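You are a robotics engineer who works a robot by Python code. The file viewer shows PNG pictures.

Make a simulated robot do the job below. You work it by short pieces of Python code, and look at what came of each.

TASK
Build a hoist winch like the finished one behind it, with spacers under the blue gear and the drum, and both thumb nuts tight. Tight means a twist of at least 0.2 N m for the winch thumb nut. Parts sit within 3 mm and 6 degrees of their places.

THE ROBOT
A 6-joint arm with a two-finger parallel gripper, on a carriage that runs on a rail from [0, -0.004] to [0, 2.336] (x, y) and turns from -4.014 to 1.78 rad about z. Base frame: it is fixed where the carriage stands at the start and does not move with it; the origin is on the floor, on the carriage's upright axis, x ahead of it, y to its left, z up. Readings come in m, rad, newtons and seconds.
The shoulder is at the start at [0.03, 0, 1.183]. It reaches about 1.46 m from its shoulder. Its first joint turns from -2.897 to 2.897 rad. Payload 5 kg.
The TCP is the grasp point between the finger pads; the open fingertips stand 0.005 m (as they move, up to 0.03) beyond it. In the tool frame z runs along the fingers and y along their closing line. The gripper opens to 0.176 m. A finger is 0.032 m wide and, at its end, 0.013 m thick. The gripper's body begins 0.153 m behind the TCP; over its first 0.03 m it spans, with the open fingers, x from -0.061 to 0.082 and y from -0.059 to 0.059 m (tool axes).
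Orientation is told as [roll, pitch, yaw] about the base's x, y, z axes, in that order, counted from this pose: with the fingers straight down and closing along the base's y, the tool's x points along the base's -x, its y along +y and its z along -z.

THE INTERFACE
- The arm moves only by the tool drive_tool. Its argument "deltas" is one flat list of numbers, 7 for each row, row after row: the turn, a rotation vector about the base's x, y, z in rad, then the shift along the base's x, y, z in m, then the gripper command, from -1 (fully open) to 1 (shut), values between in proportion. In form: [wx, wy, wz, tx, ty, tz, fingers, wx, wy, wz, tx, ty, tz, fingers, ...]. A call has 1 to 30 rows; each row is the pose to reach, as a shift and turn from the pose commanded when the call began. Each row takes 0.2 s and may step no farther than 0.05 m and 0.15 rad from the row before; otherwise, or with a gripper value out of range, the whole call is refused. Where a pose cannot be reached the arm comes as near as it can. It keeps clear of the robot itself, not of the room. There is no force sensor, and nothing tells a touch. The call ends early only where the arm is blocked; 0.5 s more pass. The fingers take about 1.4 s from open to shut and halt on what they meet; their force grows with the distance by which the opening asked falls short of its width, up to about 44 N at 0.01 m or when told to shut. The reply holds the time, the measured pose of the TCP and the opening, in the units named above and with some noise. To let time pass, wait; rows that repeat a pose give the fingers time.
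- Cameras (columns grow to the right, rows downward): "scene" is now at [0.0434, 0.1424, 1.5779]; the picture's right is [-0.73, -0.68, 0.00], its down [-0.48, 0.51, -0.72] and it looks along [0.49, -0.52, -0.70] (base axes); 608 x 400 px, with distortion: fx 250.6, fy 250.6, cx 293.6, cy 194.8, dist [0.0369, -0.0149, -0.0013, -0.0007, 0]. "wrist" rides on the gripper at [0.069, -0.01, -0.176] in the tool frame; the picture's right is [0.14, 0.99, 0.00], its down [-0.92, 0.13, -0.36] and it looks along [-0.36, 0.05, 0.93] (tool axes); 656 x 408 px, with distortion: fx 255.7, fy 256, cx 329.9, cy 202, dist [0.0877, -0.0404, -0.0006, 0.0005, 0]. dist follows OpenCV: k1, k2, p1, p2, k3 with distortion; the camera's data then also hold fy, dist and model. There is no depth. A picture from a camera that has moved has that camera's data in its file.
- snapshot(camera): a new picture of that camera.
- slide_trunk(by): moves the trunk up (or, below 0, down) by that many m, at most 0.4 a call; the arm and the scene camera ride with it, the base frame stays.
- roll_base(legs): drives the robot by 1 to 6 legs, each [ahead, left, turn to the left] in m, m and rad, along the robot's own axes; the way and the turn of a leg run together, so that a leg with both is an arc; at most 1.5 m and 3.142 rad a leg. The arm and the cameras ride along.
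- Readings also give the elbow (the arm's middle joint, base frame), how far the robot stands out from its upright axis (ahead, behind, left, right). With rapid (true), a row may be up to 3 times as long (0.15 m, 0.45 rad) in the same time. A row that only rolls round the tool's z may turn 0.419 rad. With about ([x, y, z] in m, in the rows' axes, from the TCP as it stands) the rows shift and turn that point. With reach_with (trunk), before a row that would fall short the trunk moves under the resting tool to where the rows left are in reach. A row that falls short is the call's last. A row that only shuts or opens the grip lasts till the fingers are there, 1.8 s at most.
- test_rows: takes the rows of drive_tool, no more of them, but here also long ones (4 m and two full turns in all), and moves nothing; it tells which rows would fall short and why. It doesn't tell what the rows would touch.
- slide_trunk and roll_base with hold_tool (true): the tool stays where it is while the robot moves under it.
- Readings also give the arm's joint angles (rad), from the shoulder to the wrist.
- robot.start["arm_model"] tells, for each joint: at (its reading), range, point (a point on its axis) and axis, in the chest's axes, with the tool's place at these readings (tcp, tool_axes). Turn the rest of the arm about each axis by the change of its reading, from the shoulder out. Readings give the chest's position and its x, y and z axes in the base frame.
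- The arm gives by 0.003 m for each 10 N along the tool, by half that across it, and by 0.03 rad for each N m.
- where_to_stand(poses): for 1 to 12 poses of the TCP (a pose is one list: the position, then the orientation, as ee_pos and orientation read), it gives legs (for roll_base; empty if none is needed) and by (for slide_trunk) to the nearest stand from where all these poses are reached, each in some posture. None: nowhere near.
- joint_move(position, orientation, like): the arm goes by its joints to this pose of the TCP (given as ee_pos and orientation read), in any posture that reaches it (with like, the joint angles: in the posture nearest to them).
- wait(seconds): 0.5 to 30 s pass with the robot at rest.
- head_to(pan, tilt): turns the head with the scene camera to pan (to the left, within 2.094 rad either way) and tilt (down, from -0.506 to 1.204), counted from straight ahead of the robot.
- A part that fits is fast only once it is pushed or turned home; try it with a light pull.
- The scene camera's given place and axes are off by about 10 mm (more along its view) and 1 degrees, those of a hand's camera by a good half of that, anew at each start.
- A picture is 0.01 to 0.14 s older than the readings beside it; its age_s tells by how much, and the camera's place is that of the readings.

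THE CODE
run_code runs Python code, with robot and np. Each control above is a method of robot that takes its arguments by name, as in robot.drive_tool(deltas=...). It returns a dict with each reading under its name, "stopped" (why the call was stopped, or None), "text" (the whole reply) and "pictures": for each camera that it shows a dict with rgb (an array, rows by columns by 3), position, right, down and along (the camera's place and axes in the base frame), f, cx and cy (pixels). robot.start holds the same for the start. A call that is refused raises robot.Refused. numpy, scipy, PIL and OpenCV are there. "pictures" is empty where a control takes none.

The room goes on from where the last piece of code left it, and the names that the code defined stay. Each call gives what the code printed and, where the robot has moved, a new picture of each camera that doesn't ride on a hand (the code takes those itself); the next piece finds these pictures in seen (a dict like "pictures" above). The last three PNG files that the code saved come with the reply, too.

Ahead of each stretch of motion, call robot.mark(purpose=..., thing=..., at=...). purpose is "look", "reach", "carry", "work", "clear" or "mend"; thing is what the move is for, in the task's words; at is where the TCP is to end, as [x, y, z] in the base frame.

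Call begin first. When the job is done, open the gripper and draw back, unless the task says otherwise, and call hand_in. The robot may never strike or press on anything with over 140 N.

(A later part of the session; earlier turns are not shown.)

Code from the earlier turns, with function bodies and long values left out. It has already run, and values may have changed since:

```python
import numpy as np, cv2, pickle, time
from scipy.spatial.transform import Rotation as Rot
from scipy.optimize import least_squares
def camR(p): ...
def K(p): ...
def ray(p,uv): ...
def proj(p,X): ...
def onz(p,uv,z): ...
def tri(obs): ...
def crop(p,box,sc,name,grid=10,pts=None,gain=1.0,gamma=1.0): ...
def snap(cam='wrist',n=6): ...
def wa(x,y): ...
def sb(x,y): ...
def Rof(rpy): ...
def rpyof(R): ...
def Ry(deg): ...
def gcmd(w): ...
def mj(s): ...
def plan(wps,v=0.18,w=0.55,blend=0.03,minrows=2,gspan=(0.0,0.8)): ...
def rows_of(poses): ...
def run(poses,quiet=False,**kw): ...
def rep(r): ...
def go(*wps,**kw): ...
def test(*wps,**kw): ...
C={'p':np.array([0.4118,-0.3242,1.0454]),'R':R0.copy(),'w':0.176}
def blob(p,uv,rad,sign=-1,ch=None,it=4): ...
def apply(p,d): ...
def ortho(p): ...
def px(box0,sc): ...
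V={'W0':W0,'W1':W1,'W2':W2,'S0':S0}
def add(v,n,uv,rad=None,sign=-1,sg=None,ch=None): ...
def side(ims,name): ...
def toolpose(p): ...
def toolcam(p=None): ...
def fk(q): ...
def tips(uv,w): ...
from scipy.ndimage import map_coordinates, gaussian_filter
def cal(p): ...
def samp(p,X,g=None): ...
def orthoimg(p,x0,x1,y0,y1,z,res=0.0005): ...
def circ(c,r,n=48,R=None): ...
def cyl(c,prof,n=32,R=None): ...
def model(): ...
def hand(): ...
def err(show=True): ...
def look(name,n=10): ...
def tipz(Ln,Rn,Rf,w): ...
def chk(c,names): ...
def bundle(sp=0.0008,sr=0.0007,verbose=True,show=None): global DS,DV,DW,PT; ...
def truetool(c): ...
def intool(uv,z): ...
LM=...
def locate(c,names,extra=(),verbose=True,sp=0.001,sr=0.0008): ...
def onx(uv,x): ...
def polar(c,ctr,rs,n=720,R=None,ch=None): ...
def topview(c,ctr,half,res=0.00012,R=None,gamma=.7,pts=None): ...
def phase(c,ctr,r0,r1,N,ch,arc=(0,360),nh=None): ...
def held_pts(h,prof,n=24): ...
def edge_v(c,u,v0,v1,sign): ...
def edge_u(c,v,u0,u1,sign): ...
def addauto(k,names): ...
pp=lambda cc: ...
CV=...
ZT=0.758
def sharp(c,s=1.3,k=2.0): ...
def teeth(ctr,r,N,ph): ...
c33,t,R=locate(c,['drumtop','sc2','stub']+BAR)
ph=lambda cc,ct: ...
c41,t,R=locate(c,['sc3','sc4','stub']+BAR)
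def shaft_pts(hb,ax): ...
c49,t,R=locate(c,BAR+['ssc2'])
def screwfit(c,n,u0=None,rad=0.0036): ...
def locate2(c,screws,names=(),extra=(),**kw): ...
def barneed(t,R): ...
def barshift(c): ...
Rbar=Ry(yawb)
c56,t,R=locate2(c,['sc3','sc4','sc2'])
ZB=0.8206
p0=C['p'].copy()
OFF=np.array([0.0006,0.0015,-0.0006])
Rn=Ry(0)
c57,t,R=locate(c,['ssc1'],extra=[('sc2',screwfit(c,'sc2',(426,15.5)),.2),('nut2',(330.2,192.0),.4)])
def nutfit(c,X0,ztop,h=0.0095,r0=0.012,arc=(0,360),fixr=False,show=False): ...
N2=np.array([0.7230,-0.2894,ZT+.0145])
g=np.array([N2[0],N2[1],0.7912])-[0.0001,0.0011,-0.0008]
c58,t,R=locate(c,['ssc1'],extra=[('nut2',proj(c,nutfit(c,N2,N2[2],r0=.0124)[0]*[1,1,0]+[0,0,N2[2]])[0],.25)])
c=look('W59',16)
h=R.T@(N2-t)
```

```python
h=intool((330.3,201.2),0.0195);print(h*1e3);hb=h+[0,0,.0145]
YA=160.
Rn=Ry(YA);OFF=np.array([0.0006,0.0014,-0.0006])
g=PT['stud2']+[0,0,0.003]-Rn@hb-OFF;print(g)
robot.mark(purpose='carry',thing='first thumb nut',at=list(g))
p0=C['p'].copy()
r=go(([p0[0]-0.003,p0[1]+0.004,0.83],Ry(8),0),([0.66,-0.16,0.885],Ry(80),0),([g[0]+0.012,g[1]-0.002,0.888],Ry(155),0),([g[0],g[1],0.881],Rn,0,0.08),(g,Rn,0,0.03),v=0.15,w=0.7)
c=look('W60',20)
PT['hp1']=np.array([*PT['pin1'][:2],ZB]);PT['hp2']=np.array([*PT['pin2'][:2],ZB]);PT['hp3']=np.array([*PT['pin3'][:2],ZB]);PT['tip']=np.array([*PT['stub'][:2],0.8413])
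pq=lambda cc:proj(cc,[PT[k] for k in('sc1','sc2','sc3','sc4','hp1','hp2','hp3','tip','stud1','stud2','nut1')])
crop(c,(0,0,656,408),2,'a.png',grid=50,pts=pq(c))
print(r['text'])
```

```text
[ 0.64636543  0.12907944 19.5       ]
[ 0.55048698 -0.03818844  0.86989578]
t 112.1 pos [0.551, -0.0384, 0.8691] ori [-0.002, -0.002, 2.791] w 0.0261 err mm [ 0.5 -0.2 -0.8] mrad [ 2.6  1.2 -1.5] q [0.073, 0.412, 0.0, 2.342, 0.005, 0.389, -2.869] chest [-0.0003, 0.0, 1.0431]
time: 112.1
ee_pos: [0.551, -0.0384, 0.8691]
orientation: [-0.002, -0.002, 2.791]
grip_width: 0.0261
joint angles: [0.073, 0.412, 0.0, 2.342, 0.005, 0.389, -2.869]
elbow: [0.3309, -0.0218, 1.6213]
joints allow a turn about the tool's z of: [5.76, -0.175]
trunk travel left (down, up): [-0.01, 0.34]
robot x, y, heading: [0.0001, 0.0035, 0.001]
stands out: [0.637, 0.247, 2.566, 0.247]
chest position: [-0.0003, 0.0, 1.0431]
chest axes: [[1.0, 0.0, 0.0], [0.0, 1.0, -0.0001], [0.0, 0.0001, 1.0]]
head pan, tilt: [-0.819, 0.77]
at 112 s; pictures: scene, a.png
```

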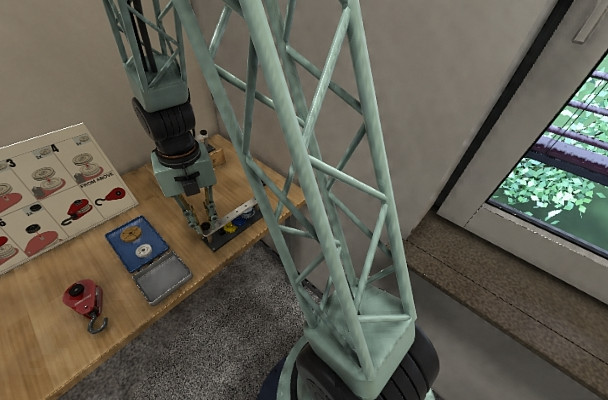

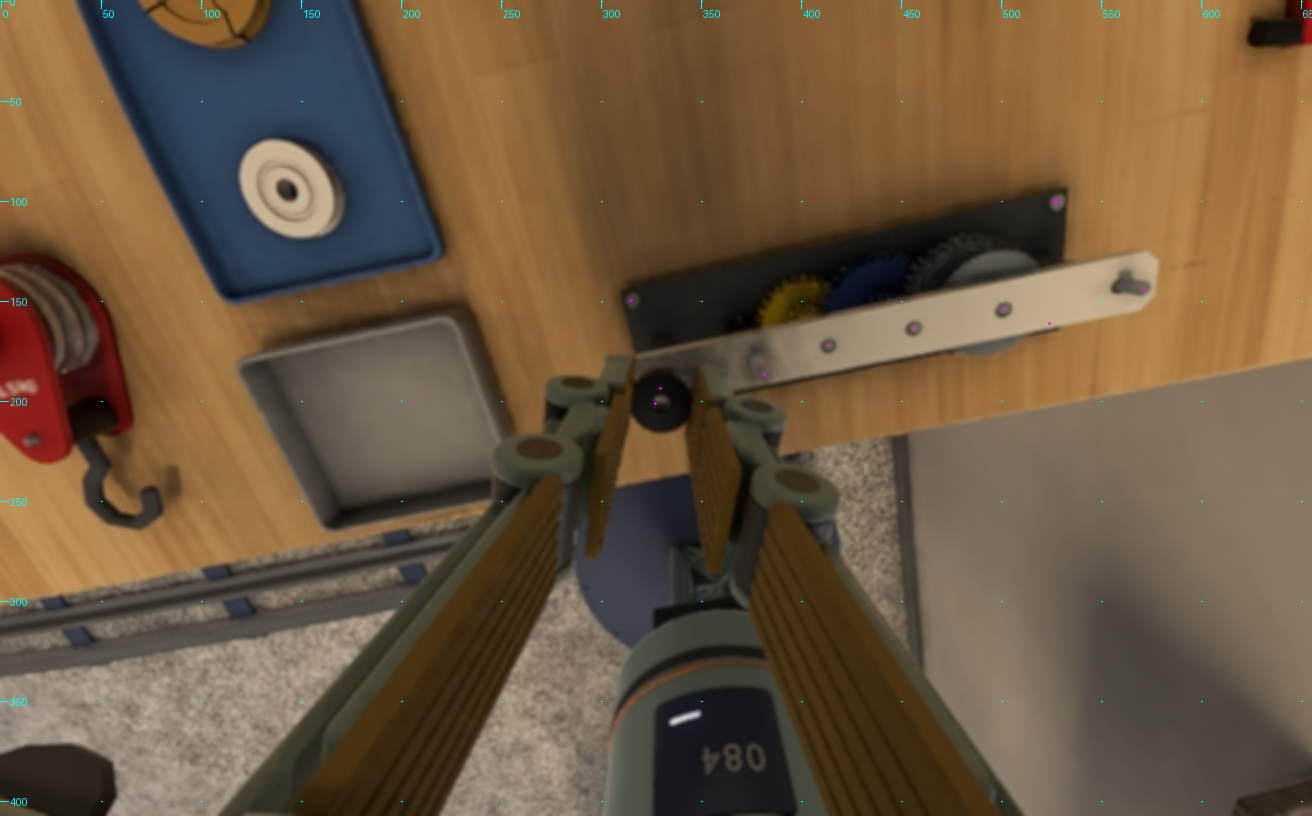

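```python
for k in('hp1','hp2','hp3'): LM[k]=(0.0036,-1)
c2,t,R=locate2(c,['sc4','sc2'],['hp1','hp2','hp3'])
print('need',(PT['stud2']-(t+R@hb))*1e3)
side([crop(c,(300,140,430,225),8,None,grid=10,gamma=.5,pts=np.vstack([pq(c2),held_pts(h,[(0,.013),(0,.0035)])]))],'b.png')
crop(c,(440,85,590,185),8,'c.png',grid=10,gamma=.8,pts=pq(c2))
```

```text
loc [551.01 -37.09 869.25] true-cmd [ 0.52  1.1  -0.64] rot [ 3.3  0.6 -1.6] hp1[ 0.1 -0.4] hp2[ 0.3 -0.2] hp3[0.  0.1] sc4[-0.2  0.1] sc2[-0.3  0.2]
need [ 0.1007555   0.19231149 -2.95603761]
at 112 s; pictures: b.png, c.png
```

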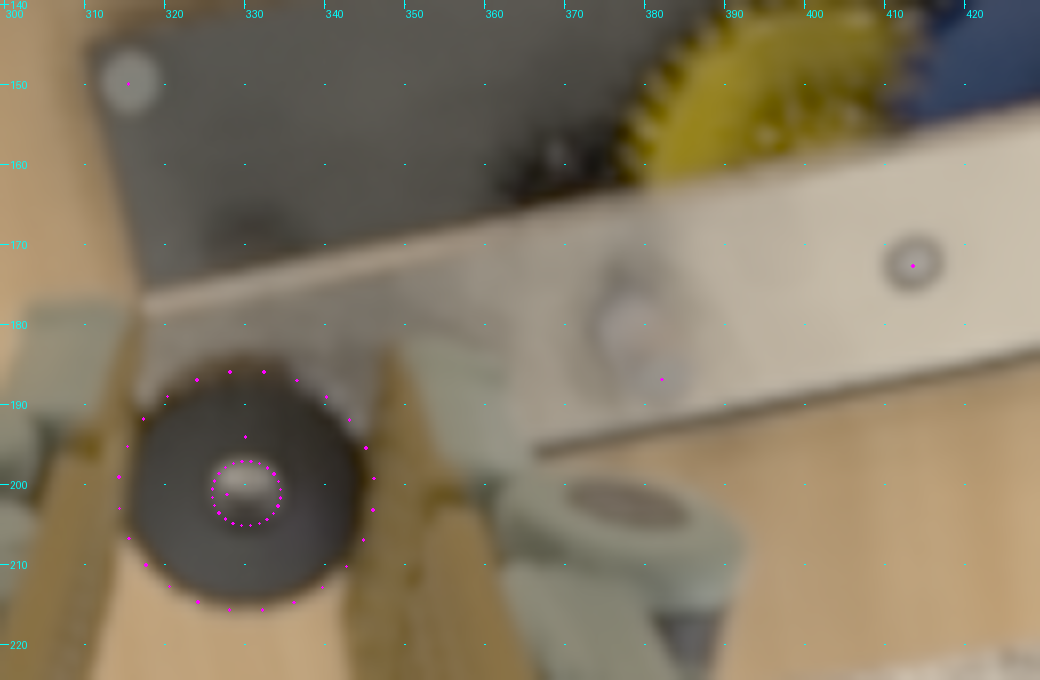

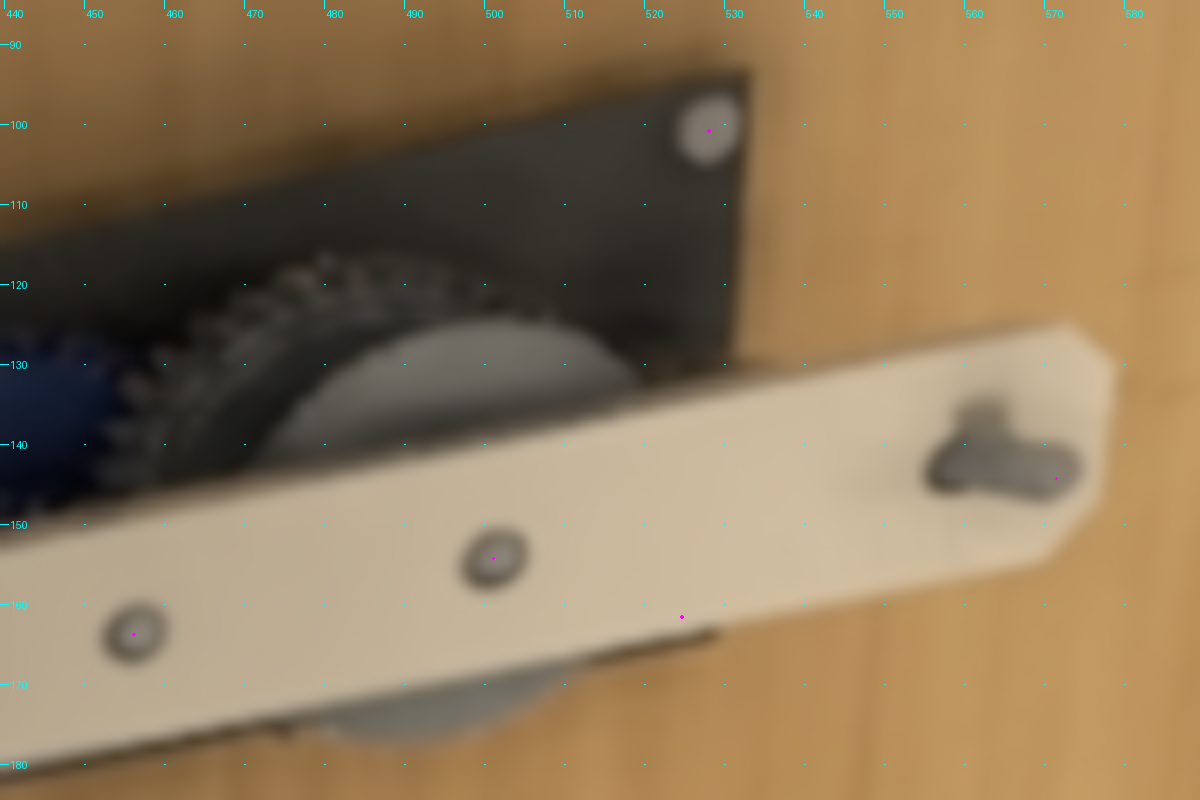

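```python
robot.mark(purpose='work',thing='first thumb nut',at=[g[0],g[1],0.855])
p0=C['p'].copy()
r=go((p0+[0.0001,0.0001,-0.0075],Rn,0,0.012))
c=look('W61',16);c2,t,R=locate2(c,['sc4','sc2'],['hp1','hp2','hp3'])
print('nut bottom',(t+R@hb)*1e3)
side([crop(cal(V['W60']),(305,175,355,225),12,None,grid=10,gamma=.5,pts=held_pts(h,[(0,.013),(0,.0035)])),crop(c,(305,175,355,225),12,None,grid=10,gamma=.5,pts=held_pts(h,[(0,.013),(0,.0035)]))],'b.png')
```

```text
t 113.6 pos [0.5504, -0.0364, 0.862] ori [-0.002, -0.002, 2.791] w 0.0261 err mm [-0.2  1.7 -0.4] mrad [ 2.6  1.2 -1.5] q [0.073, 0.424, 0.0, 2.344, 0.003, 0.372, -2.868] chest [-0.0003, -0.0001, 1.0431]
loc [552.07 -37.11 861.94] true-cmd [ 1.48  0.98 -0.45] rot [ 1.9 -0.6 -0.6] hp1[ 0.2 -0.5] hp2[ 0.2 -0.2] hp3[0.  0.1] sc4[-0.3  0.2] sc2[-0.6  0.3]
nut bottom [552.65152054 -37.38842429 827.94305291]
at 114 s; pictures: scene, b.png
```

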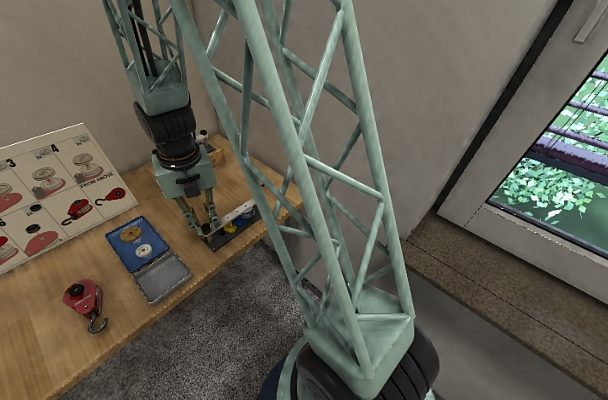

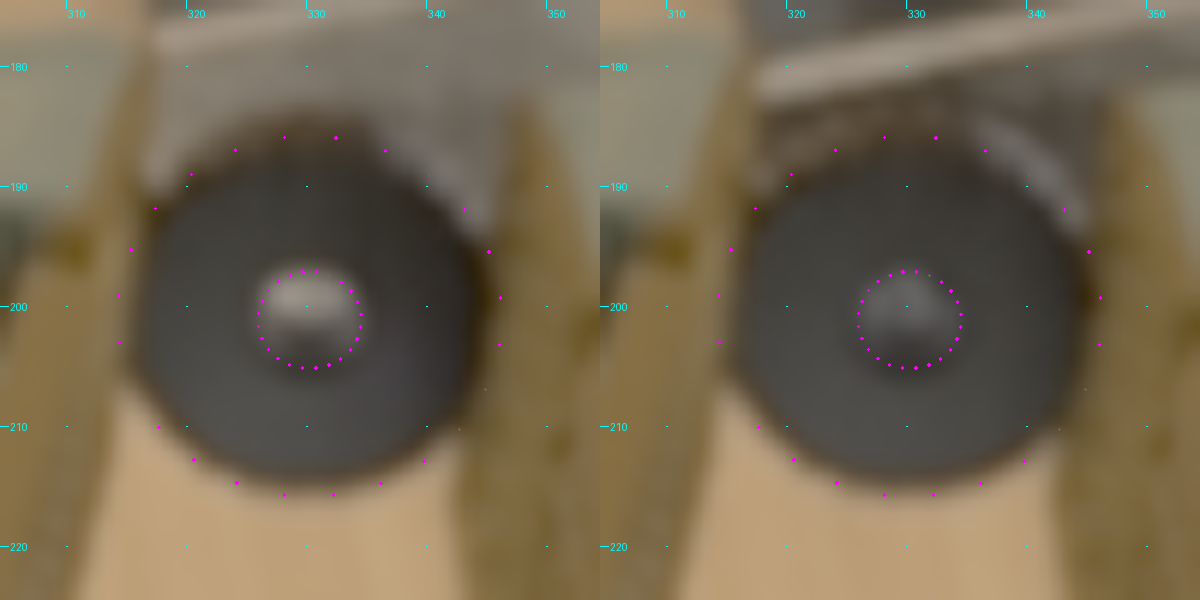

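```python
p0=C['p'].copy()
r=go((p0+[-0.0002,0.0001,-0.005],Rn,0,0.010))
c=look('W62',16);c2,t,R=locate2(c,['sc4','sc2'],['hp1','hp2','hp3'])
print('nut bottom',(t+R@hb)*1e3)
side([crop(cal(V['W61']),(305,175,355,225),12,None,grid=10,gamma=.5,pts=held_pts(h,[(0,.013),(0,.0035)])),crop(c,(305,175,355,225),12,None,grid=10,gamma=.5,pts=held_pts(h,[(0,.013),(0,.0035)]))],'b.png')
```

```text
t 114.8 pos [0.5507, -0.0372, 0.8577] ori [0.0, -0.002, 2.791] w 0.0261 err mm [0.3 0.8 0.3] mrad [ 0.7  1.9 -1.5] q [0.072, 0.431, 0.0, 2.347, 0.0, 0.365, -2.862] chest [-0.0004, -0.0001, 1.0432]
loc [551.58 -37.54 858.44] true-cmd [1.19 0.45 1.05] rot [ 2.7 -0.2 -2.4] hp1[ 0.  -0.3] hp2[ 0.4 -0.4] hp3[0.  0.1] sc4[-0.1  0.2] sc2[-0.2  0.2]
nut bottom [552.15111256 -37.78735062 824.44394413]
at 115 s; pictures: scene, b.png
```

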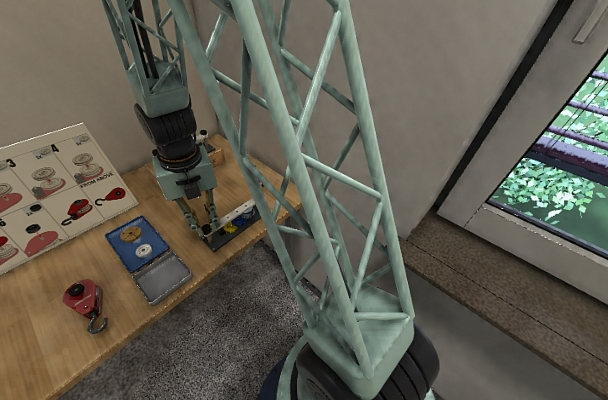

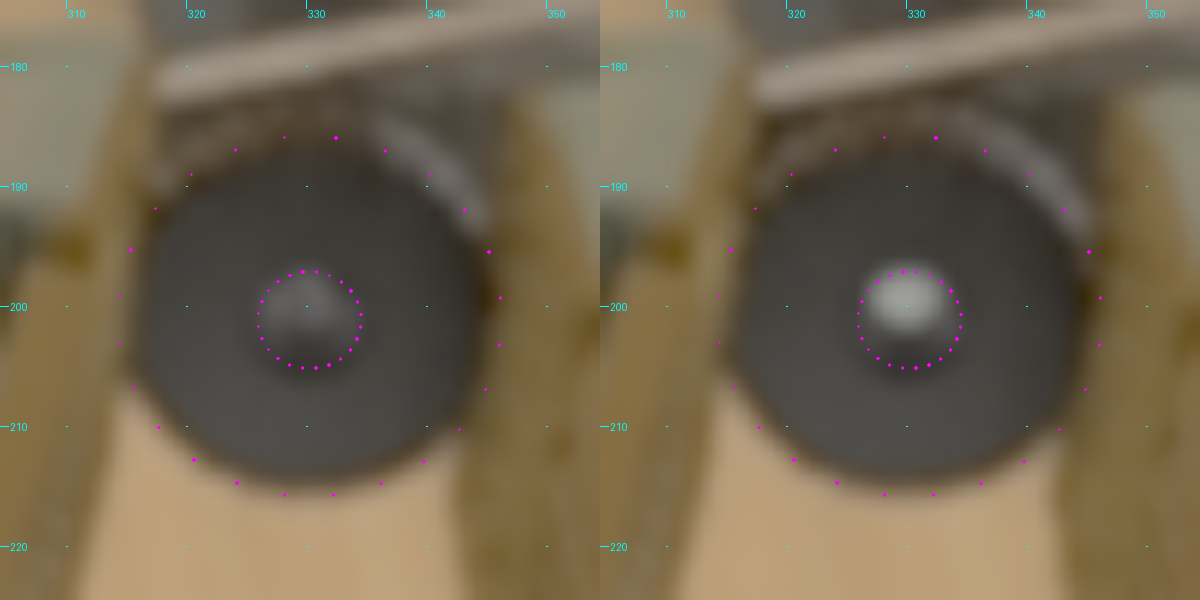

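```python
def twist(dang,w,dz=0.0,step=0.40,pre=None,post=None):
    """roll about the vertical tool axis by dang (rad, + = counter-clockwise from above)"""
    n=max(2,int(np.ceil(abs(dang)/step))+2);wt=np.ones(n);wt[0]=wt[-1]=0.35
    if n>3: wt[1]=wt[-2]=0.75
    s=np.cumsum(wt)/wt.sum()
    while np.abs(np.diff(np.r_[0,s])*dang).max()>0.41:
        n+=1;wt=np.ones(n);wt[0]=wt[-1]=0.35;wt[1]=wt[-2]=0.75;s=np.cumsum(wt)/wt.sum()
    rows=[]
    if pre is not None: rows+=[0,0,0,0,0,0,gcmd(pre)]
    for k in s: rows+=[0,0,float(dang*k),0,0,float(dz*k),gcmd(w)]
    if post is not None: rows+=[0,0,float(dang),0,0,float(dz),gcmd(post)]
    r=robot.drive_tool(deltas=rows)
    C['R']=Rot.from_rotvec([0,0,dang]).as_matrix()@C['R'];C['p']=C['p']+[0,0,dz];C['w']=w if post is None else post;C['r']=r
    rep(r)
    if r['stopped']: print('STOPPED',r['text']);raise RuntimeError('stopped')
    return r
try:
    r=twist(-5.74,0.022,dz=-0.001,pre=0.022)
except robot.Refused as e:
    print('refused',e);r=twist(-5.74,0.022,pre=0.022)
c=look('W63',16)
crop(c,(0,0,656,408),2,'a.png',grid=50,pts=pq(c));err()
```

```text
t 119.5 pos [0.5503, -0.037, 0.8569] ori [0.002, -0.001, -2.948] w 0.0261 err mm [-0.1  1.   0.5] mrad [-2.2  0.6 -0.5] q [0.072, 0.433, 0.0, 2.347, -0.003, 0.36, 2.878] chest [-0.0002, -0.0002, 1.0431]
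true tcp [550.5 -37.7 856.9] err [0.07 0.31 0.51] mrad [-1.5  1.1 -0.2]
at 119 s; pictures: scene, a.png
```

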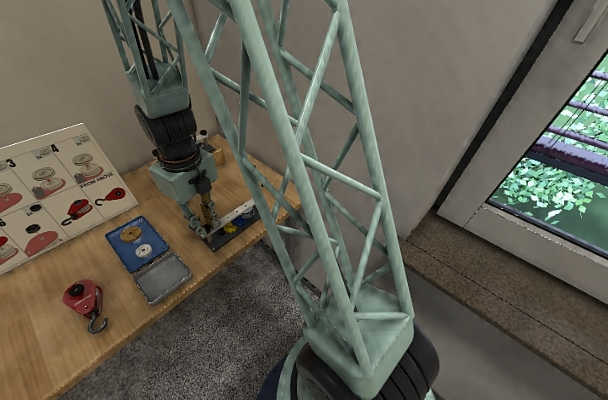

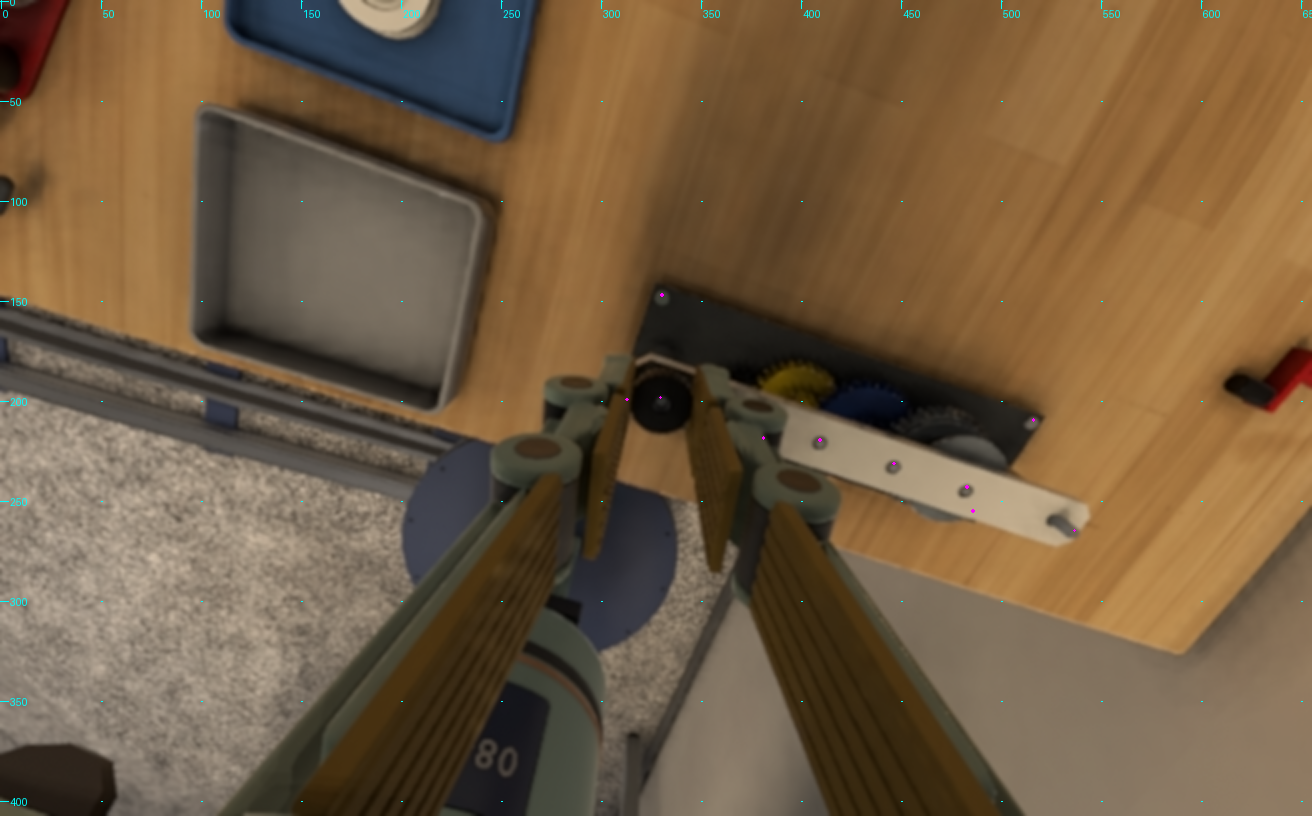

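```python
c2,t,R=locate2(c,['sc4','sc2'],['hp1','hp2','hp3'])
print('nut bottom',(t+R@hb)*1e3)
side([crop(cal(V['W62']),(305,170,355,225),12,None,grid=10,gamma=.5,pts=held_pts(h,[(0,.013),(0,.0035)])),crop(c,(305,170,355,225),12,None,grid=10,gamma=.5,pts=held_pts(h,[(0,.013),(0,.0035)]))],'b.png')
# the sample's nuts: height of their tops above the sample's bar
f=px((185,255),5)
SA=tri([(CV['W1'],f(845,517)),(c49,(525.8,396.3)),(c41,(613.3,319.5))]);print('sample pin3',SA)
crop(c41,(560,260,656,408),7,'c.png',grid=10,gamma=.7)
for n,uv in(('L',f(129,532)),('R',f(1308,658))):
    d=ray(CV['W1'],[uv])[0];o=CV['W1']['position'];print(n,o+d*(SA[0][0]-o[0])/d[0])
```

```text
loc [552.06 -37.29 857.1 ] true-cmd [1.67 0.7  0.7 ] rot [-0.7  1.2  1.9] hp1[ 0.1 -0.4] hp2[0. 0.] hp3[0.  0.3] sc4[-0.1  0.1] sc2[-0.  -0.1]
nut bottom [552.67386684 -37.3126511  823.09878465]
sample pin3 (array([ 0.91660542, -0.16244732,  0.89160567]), [array([0. , 0.4]), array([-0.7, -0.1]), array([-0.1, -0.3])])
L [ 0.91660542 -0.27923626  0.90617992]
R [ 0.91660542 -0.08688429  0.90603483]
at 119 s; pictures: b.png, c.png
```

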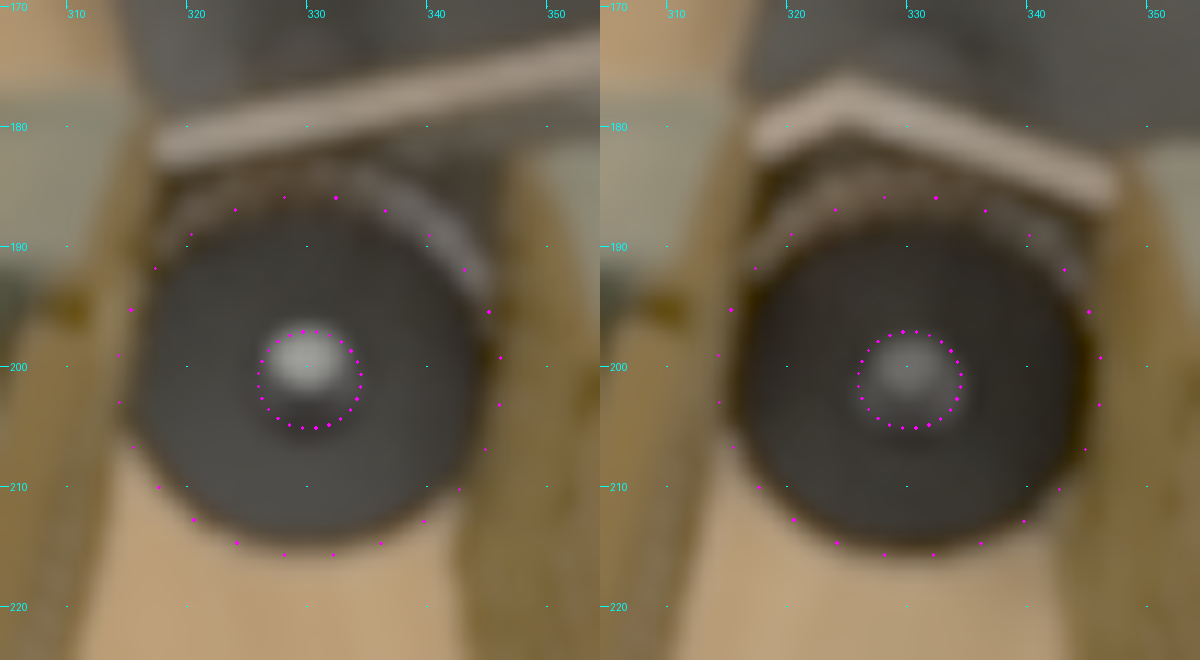

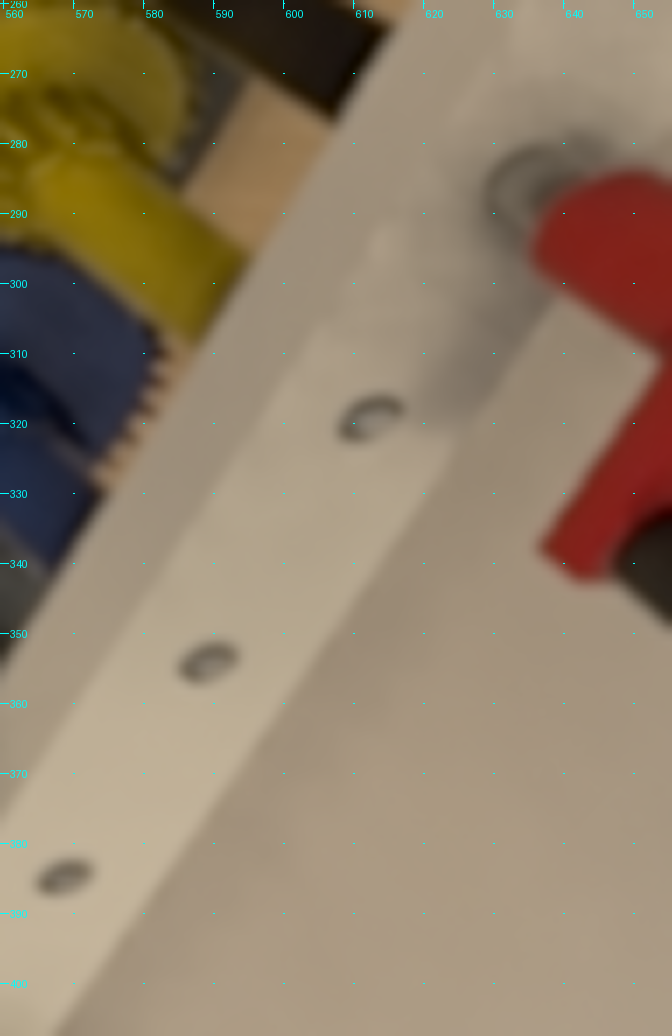

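```python
def nutz(c,t,R,ctr):
    """height of the nut's top from where its dark face lies in the picture"""
    g=c['rgb'].mean(2);best=[]
    for z in np.arange(0.830,0.843,0.0001):
        s=0
        a=np.radians(np.r_[np.arange(-40,41,5),np.arange(140,221,5)]);d=np.c_[np.cos(a),np.sin(a),0*a]@R.T;d[:,2]=0
        X=np.array([ctr[0],ctr[1],z]);vi=samp(c,X+d*0.0112,g);vo=samp(c,X+d*0.0132,g);best.append((np.log(vo/vi).mean(),z))
    return max(best)[1]
r=twist(5.74,0.033,pre=0.033)
c=look('W64',12);c2,t,R=locate2(c,['sc4','sc2'],['hp1','hp2','hp3']);print('nut top',nutz(c2,t,R,PT['stud2']))
r=twist(-5.74,0.022,dz=-0.0011,pre=0.022)
c=look('W65',12);c2,t,R=locate2(c,['sc4','sc2'],['hp1','hp2','hp3']);print('nut top',nutz(c2,t,R,PT['stud2']))
for k in('W62','W63'):
    cc,tt,RR=locate2(cal(V[k]),['sc4','sc2'],['hp1','hp2','hp3'],verbose=False);print(k,nutz(cc,tt,RR,PT['stud2']))
side([crop(cal(V['W64']),(300,170,360,225),11,None,grid=10,gamma=.5,pts=held_pts(h,[(0,.013),(0,.0035)])),crop(c,(300,170,360,225),11,None,grid=10,gamma=.5,pts=held_pts(h,[(0,.013),(0,.0035)]))],'b.png')
```

```text
t 124.4 pos [0.5492, -0.0381, 0.8553] ori [0.004, -0.001, 2.797] w 0.0328 err mm [-1.2 -0.1 -1.1] mrad [-3.4  2.3  4.5] q [0.068, 0.436, 0.0, 2.347, -0.012, 0.36, -2.855] chest [-0.0003, -0.0001, 1.0431]
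loc [552.02 -37.2  855.24] true-cmd [ 1.64  0.78 -1.16] rot [-2.1  2.   5.9] hp1[ 0.1 -0.3] hp2[ 0.2 -0.1] hp3[0.1 0.2] sc4[-0.2  0.1] sc2[-0.4  0.1]
nut top 0.8365999999999992
t 129.3 pos [0.5519, -0.0377, 0.8535] ori [0.001, 0.003, -2.954] w 0.0258 err mm [ 1.5  0.3 -1.8] mrad [-0.4 -3.1 -6.5] q [0.072, 0.436, 0.0, 2.351, -0.003, 0.351, 2.883] chest [-0.0004, -0.0002, 1.0431]
loc [551.63 -37.32 854.62] true-cmd [ 1.24  0.67 -0.68] rot [-0.6 -3.9 -2.6] hp1[ 0.3 -0.2] hp2[ 0.1 -0.1] hp3[0.  0.2] sc4[-0.2  0.1] sc2[-0.5 -0. ]
nut top 0.8366999999999992
W62 0.8377999999999991
W63 0.8368999999999992
at 129 s; pictures: scene, b.png
```

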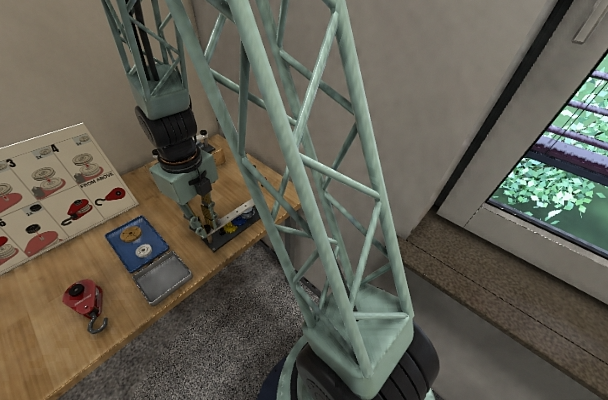

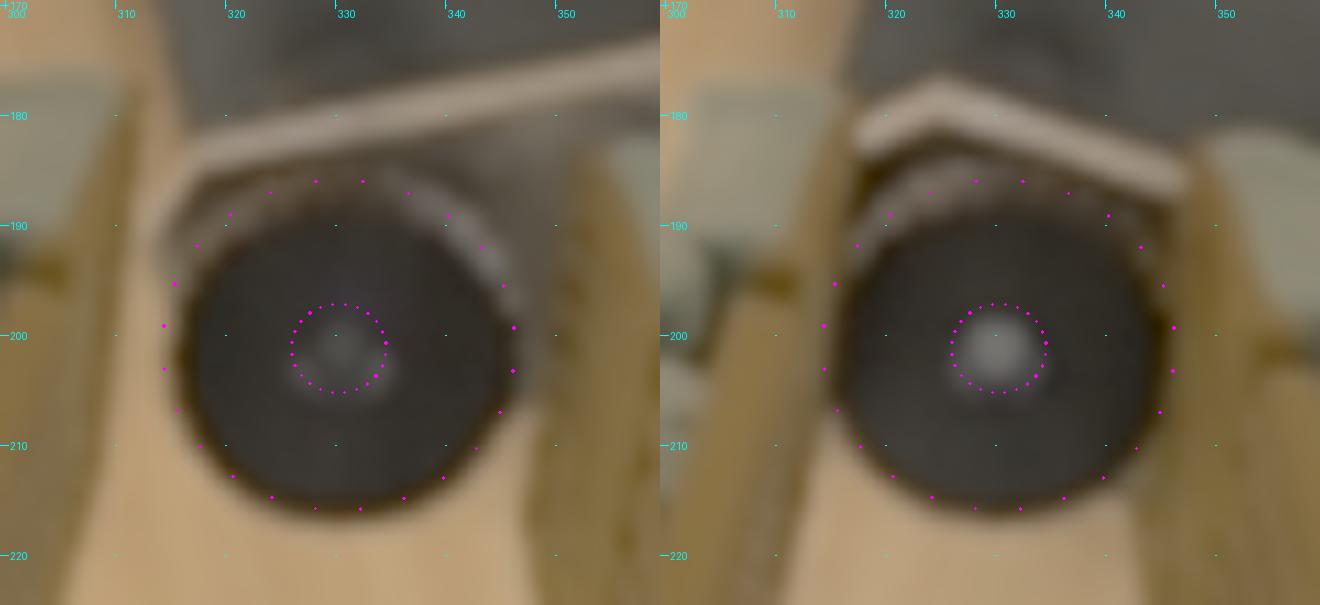

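```python
def edge_along(c,P0,d,half,sign,g=None):
    s=np.arange(-half,half,0.00005);g=c['rgb'].mean(2) if g is None else g
    uv=proj(c,P0+np.outer(s,d));v=map_coordinates(g,[uv[:,1],uv[:,0]],order=3);w=(np.gradient(v)*sign).clip(0)**4
    return (w*s).sum()/w.sum()
def nuth(k,st='stud2',scr=('sc4','sc2')):
    cc,tt,RR=locate2(cal(V[k]),list(scr),['hp1','hp2','hp3'],verbose=False)
    S=PT[st];ex=np.array([1.,0,0]);sg=np.sign((cc['position']-S)[0])
    eb=np.mean([edge_along(cc,np.array([S[0]+sg*.012,S[1]+dy,0.8126]),ex*sg,.002,-1) for dy in(-.006,-.003,0,.003)])
    X=np.array([S[0],S[1],0.836]);a0=np.arctan2(*(cc['position']-S)[1::-1])
    ef=np.mean([edge_along(cc,X+d*.012,d,.002,1) for d in [np.array([np.cos(a),np.sin(a),0]) for a in a0+np.pi+np.radians(np.arange(-25,26,5))]])
    tan=np.linalg.norm((cc['position']-X)[:2])+.012;tan/=(cc['position']-X)[2]
    print(k,'tcp z',round(tt[2]*1e3,2),'bar edge',round(eb*1e3,2),'nut far edge',round(ef*1e3,2),'rel height',round((ef+eb)/tan*1e3,2))
for k in('W61','W62','W63','W64','W65'): nuth(k)
```

```text
W61 tcp z 861.94 bar edge 0.74 nut far edge 1.8 rel height 5.94
W62 tcp z 858.44 bar edge 0.81 nut far edge 1.43 rel height 5.16
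W63 tcp z 857.1 bar edge 0.99 nut far edge 1.15 rel height 4.87
W64 tcp z 855.24 bar edge 0.62 nut far edge 1.13 rel height 3.94
W65 tcp z 854.62 bar edge 0.67 nut far edge 1.07 rel height 3.98
at 129 s; pictures: none, as the robot has not moved
```

```python
def edge_along(c,P0,d,half,sign,g=None):
    s=np.arange(-half,half,0.00005);g=c['rgb'].mean(2) if g is None else g;o=0
    for it in range(4):
        uv=proj(c,P0+np.outer(s+o,d));v=map_coordinates(g,[uv[:,1],uv[:,0]],order=3);w=(np.gradient(v)*sign).clip(0)**4
        o+=(w*s).sum()/max(w.sum(),1e-12)
    return o
for k in('W60','W61','W62','W63','W64','W65'): nuth(k)
```

```text
W60 tcp z 869.25 bar edge 0.9 nut far edge -1.89 rel height -2.41
W61 tcp z 861.94 bar edge 0.74 nut far edge 2.76 rel height 8.19
W62 tcp z 858.44 bar edge 0.81 nut far edge 1.62 rel height 5.59
W63 tcp z 857.1 bar edge 1.0 nut far edge 1.22 rel height 5.04
W64 tcp z 855.24 bar edge 0.62 nut far edge 1.19 rel height 4.07
W65 tcp z 854.62 bar edge 0.67 nut far edge 1.11 rel height 4.07
at 129 s; pictures: none, as the robot has not moved
```

```python
def yawlag():
    t,R=hand();a=Rot.from_matrix(R@C['R'].T).as_rotvec()[2];b=Rot.from_matrix(Rof(C['r']['orientation'])@C['R'].T).as_rotvec()[2];c_=Rot.from_matrix(fk(C['r']['joint angles'])[1]@C['R'].T).as_rotvec()[2]
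    print('  yaw lag mrad cam/ee/joints',round(a*1e3,1),round(b*1e3,1),round(c_*1e3,1));return (a+b+c_)/3
r=twist(5.74,0.033,pre=0.033)
look('W66',10);nuth('W66')
done=0
for i in range(3):
    r=twist(-5.74/3,0.021,dz=-0.0003,pre=0.021 if i==0 else None);done+=1
    if yawlag()>0.008: break
c=look('W67',12)
crop(c,(290,160,370,235),9,'b.png',grid=10,gamma=.5)
if done==3: nuth('W67')
```

```text
t 134.6 pos [0.5507, -0.0377, 0.855] ori [-0.002, -0.002, 2.796] w 0.033 err mm [ 0.3  0.3 -0.3] mrad [2.6 1.2 3.5] q [0.073, 0.436, 0.0, 2.349, 0.003, 0.356, -2.871] chest [-0.0003, -0.0001, 1.0431]
W66 tcp z 854.74 bar edge 0.79 nut far edge 0.82 rel height 3.65
t 136.9 pos [0.5524, -0.0371, 0.8546] ori [-0.003, -0.003, 0.875] w 0.0259 err mm [ 2.   0.9 -0.4] mrad [ 0.4 -4.2 -4.2] q [0.07, 0.436, 0.0, 2.349, -0.002, 0.353, -0.944] chest [-0.0002, -0.0001, 1.0431]
  yaw lag mrad cam/ee/joints -4.5 -4.2 -3.2
t 138.7 pos [0.5506, -0.0375, 0.8541] ori [0.001, -0.015, -1.034] w 0.0259 err mm [ 0.2  0.5 -0.6] mrad [-12.4  -8.5   0.1] q [0.065, 0.436, 0.0, 2.353, -0.035, 0.346, 1.004] chest [-0.0004, -0.0001, 1.0432]
  yaw lag mrad cam/ee/joints -1.8 0.1 -1.9
t 140.6 pos [0.5504, -0.0384, 0.8538] ori [-0.001, 0.006, -2.951] w 0.0259 err mm [ 0.  -0.4 -0.6] mrad [ 2.1 -5.7 -3.5] q [0.073, 0.438, 0.0, 2.351, 0.002, 0.351, 2.875] chest [-0.0004, 0.0, 1.0432]
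  yaw lag mrad cam/ee/joints -2.3 -3.5 -2.3
W67 tcp z 854.04 bar edge 0.43 nut far edge 0.96 rel height 3.18
at 141 s; pictures: scene, b.png
```

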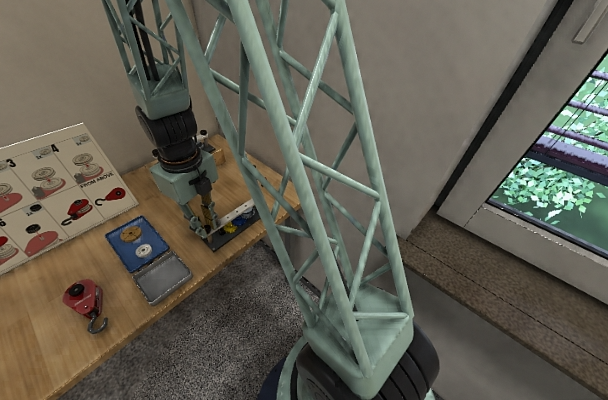

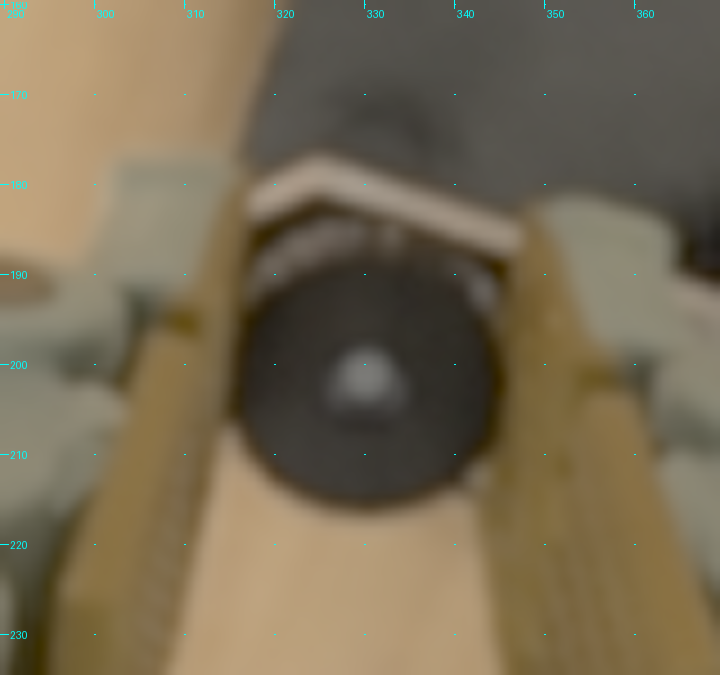

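```python
r=twist(5.74,0.033,pre=0.033)
look('W68',10);nuth('W68')
done=0
for i,a in enumerate((2.6,1.6,1.54)):
    r=twist(-a,0.021,dz=-0.00016*a,pre=0.021 if i==0 else None);done+=1
    if yawlag()>0.006: break
c=look('W69',12)
crop(c,(290,160,370,235),9,'b.png',grid=10,gamma=.5)
if done==3: nuth('W69')
```

```text
t 145.5 pos [0.5497, -0.0374, 0.8542] ori [0.0, 0.004, 2.8] w 0.0327 err mm [-0.7  0.6 -0.2] mrad [-1.4 -3.8  7.5] q [0.072, 0.438, 0.0, 2.353, -0.002, 0.349, -2.869] chest [-0.0002, -0.0002, 1.0431]
W68 tcp z 853.04 bar edge 0.73 nut far edge 0.42 rel height 2.61
t 148.6 pos [0.5517, -0.0368, 0.8518] ori [0.003, -0.007, 0.186] w 0.0256 err mm [ 1.3  1.2 -2.2] mrad [ 4.3 -6.3 -6.5] q [0.073, 0.44, 0.0, 2.351, 0.012, 0.344, -0.271] chest [-0.0004, -0.0003, 1.0432]
  yaw lag mrad cam/ee/joints -7.0 -6.5 -5.7
t 150.2 pos [0.551, -0.0383, 0.8534] ori [-0.003, -0.007, -1.416] w 0.0256 err mm [ 0.6 -0.3 -0.3] mrad [-7.4  1.9 -8.5] q [0.07, 0.44, 0.0, 2.349, -0.019, 0.353, 1.363] chest [-0.0001, -0.0002, 1.0432]
  yaw lag mrad cam/ee/joints -7.5 -8.5 -7.6
t 151.9 pos [0.5502, -0.0377, 0.8527] ori [0.001, -0.004, -2.955] w 0.0256 err mm [-0.2  0.3 -0.8] mrad [-1.7  3.7 -7.5] q [0.072, 0.442, 0.0, 2.349, -0.005, 0.354, 2.889] chest [-0.0004, -0.0002, 1.0431]
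  yaw lag mrad cam/ee/joints -7.3 -7.5 -8.7
W69 tcp z 852.46 bar edge 0.8 nut far edge 0.16 rel height 2.13
at 152 s; pictures: scene, b.png
```

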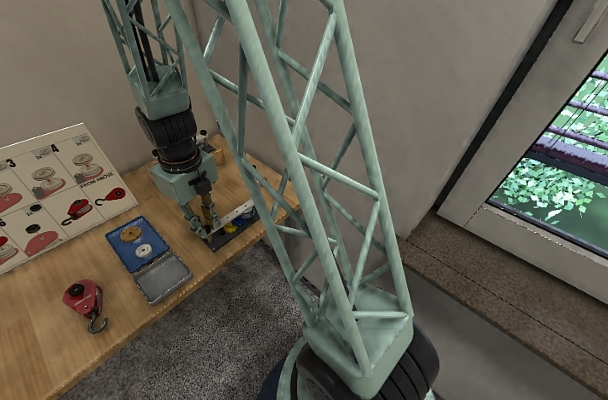

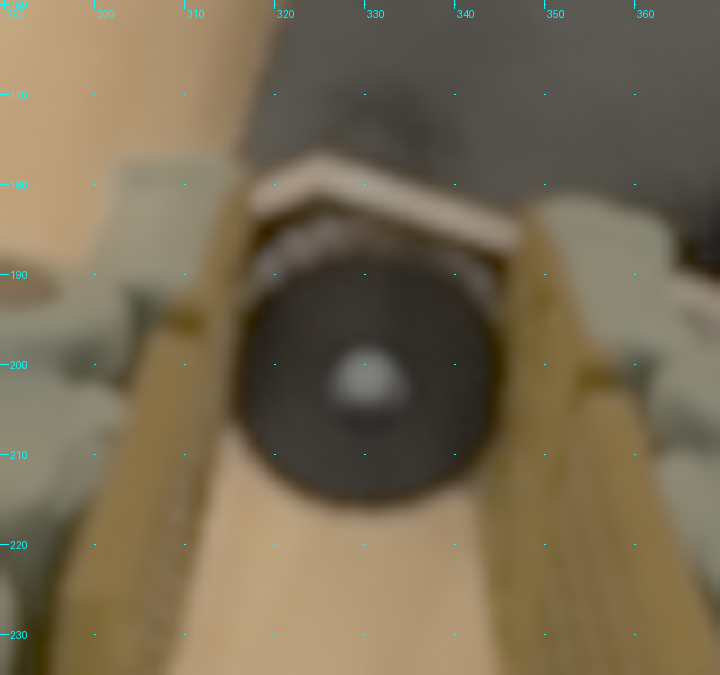

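```python
r=twist(5.74,0.033,dz=0.0005,pre=0.033)
look('W70',10);nuth('W70')
turned=0
for i,a in enumerate((1.5,1.4,1.4,1.4)):
    r=twist(-a,0.021,dz=-0.00008*a,pre=0.021 if i==0 else None,step=0.3);turned+=a
    if yawlag()>0.003: break
c=look('W71',12)
crop(c,(290,160,370,235),9,'b.png',grid=10,gamma=.5)
if turned>5.5: nuth('W71')
```

```text
t 156.8 pos [0.551, -0.0378, 0.8523] ori [0.004, -0.002, 2.795] w 0.0323 err mm [ 0.6  0.2 -1.7] mrad [-3.1  3.2  2.5] q [0.07, 0.44, 0.0, 2.349, -0.009, 0.354, -2.857] chest [-0.0002, -0.0001, 1.0431]
W70 tcp z 852.87 bar edge 0.62 nut far edge 0.2 rel height 1.82
t 159.2 pos [0.5524, -0.0376, 0.852] ori [0.0, -0.006, 1.288] w 0.0259 err mm [ 2.   0.4 -1.9] mrad [ 5.8 -1.7 -4.5] q [0.073, 0.442, 0.0, 2.347, 0.014, 0.353, -1.374] chest [-0.0002, 0.0, 1.0431]
  yaw lag mrad cam/ee/joints -5.0 -4.5 -4.5
t 161.5 pos [0.5509, -0.0373, 0.8514] ori [0.0, 0.002, -0.104] w 0.0253 err mm [ 0.5  0.7 -2.3] mrad [0.2 2.  3.5] q [0.072, 0.442, 0.0, 2.347, -0.002, 0.356, 0.035] chest [-0.0001, -0.0001, 1.0431]
  yaw lag mrad cam/ee/joints 2.8 3.5 2.5
t 163.3 pos [0.551, -0.0374, 0.8532] ori [0.005, 0.001, -1.503] w 0.0253 err mm [ 0.6  0.6 -0.4] mrad [ 1.3 -4.9  4.5] q [0.072, 0.438, 0.0, 2.353, 0.002, 0.346, 1.429] chest [-0.0, -0.0002, 1.0431]
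  yaw lag mrad cam/ee/joints 5.1 4.5 4.7
at 163 s; pictures: scene, b.png
```

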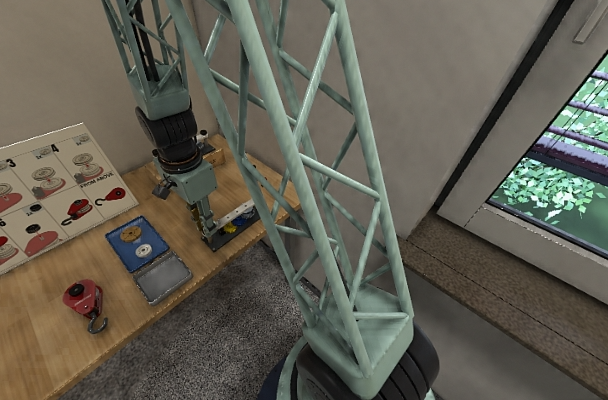

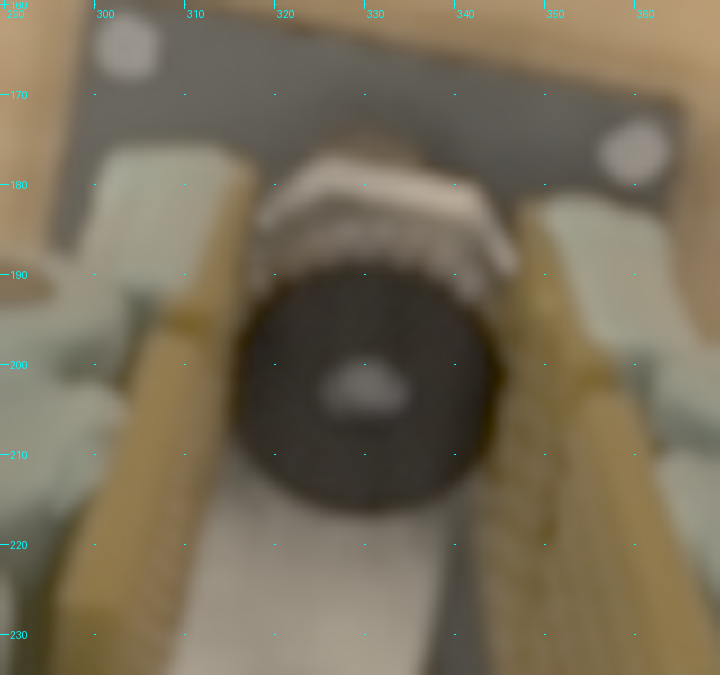

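```python
r=twist(-0.6,0.0175,pre=0.0175,step=0.15)
yawlag()
c=look('W72',12)
crop(c,(290,160,370,235),9,'b.png',grid=10,gamma=.5)
```

```text
t 165.0 pos [0.5513, -0.037, 0.8531] ori [0.004, 0.003, -2.094] w 0.0253 err mm [ 0.9  1.  -0.5] mrad [ 0.6 -5.  13.5] q [0.072, 0.438, 0.0, 2.353, 0.005, 0.346, 2.019] chest [-0.0001, -0.0001, 1.0431]
  yaw lag mrad cam/ee/joints 13.0 13.5 11.9
at 165 s; pictures: scene, b.png
```

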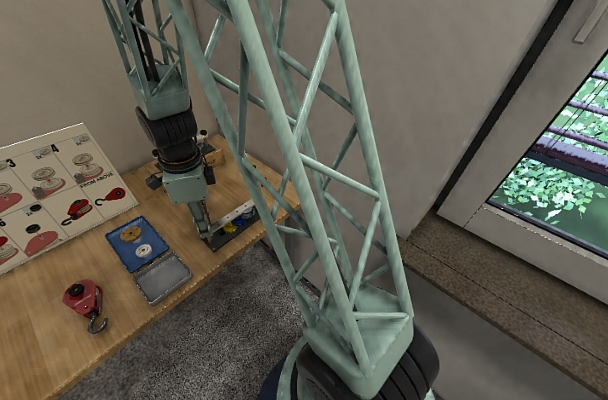

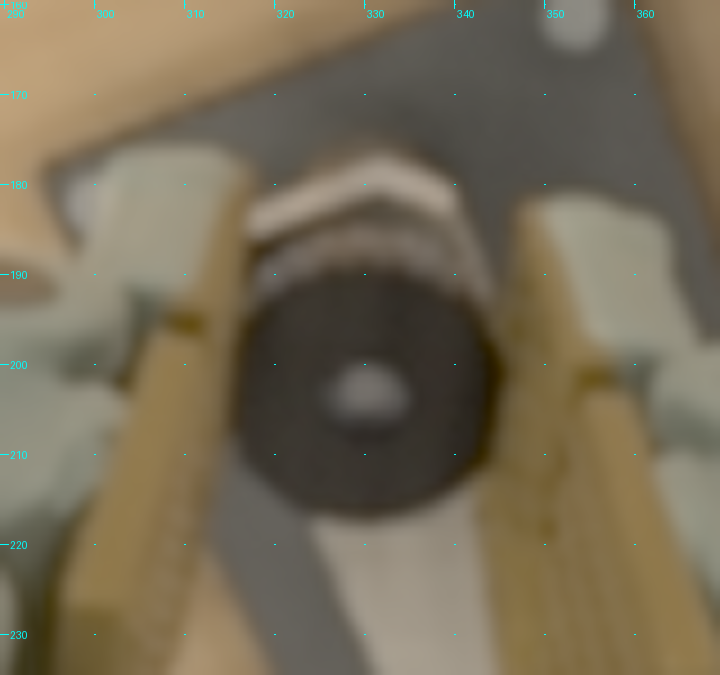

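```python
print(V['W57']['r']['stands out'],V['W57']['r']['ee_pos'])
robot.mark(purpose='clear',thing='first thumb nut',at=[0.551,-0.038,0.89])
r=run([(C['p'].copy(),C['R'],0.034)])
yawlag()
p0=C['p'].copy();OFF=np.array([0.0003,0.0012,-0.0008])
N1=np.array([0.7443,-0.3734,ZT+.0145]);Rn=Ry(0)
g=np.array([N1[0],N1[1]+0.001,0.822])-OFF
robot.mark(purpose='reach',thing='second thumb nut',at=[g[0],g[1],0.791])
r=go(([p0[0],p0[1],0.884],C['R'],0.034,0.10),([p0[0]+0.04,p0[1]-0.04,0.895],Ry(-95),0.038),([0.725,-0.30,0.865],Rn,0.042),([g[0],g[1]+0.006,0.836],Rn,0.042,0.12),(g,Rn,0.042,0.06),v=0.17,w=0.68)
print(r['stands out'])
c=look('W73',20)
crop(c,(0,0,656,408),2,'a.png',grid=50,pts=pp(c))
crop(c,(300,160,360,220),12,'b.png',grid=10,gamma=.5,pts=proj(c,cyl(N1,[(0,.0125),(0,.0035)],24)))
```

```text
[0.79, 0.247, 2.566, 0.354] [0.7205, -0.2912, 0.8201]
t 166.3 pos [0.5513, -0.037, 0.8528] ori [0.0, -0.006, -2.106] w 0.0345 err mm [ 0.9  1.  -0.8] mrad [-5.2  3.1  1.5] q [0.068, 0.44, 0.0, 2.347, -0.014, 0.356, 2.053] chest [-0.0002, -0.0001, 1.0431]
  yaw lag mrad cam/ee/joints 0.2 1.5 -0.3
t 171.3 pos [0.7447, -0.3725, 0.8219] ori [0.0, 0.003, 0.0] w 0.0416 err mm [ 0.7  1.1 -0.9] mrad [0. 3. 0.] q [0.48, 0.745, 0.0, 1.71, -0.002, 0.688, -0.48] chest [-0.0003, -0.0002, 1.0431]
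[0.816, 0.247, 2.566, 0.439]
at 171 s; pictures: scene, a.png, b.png
```

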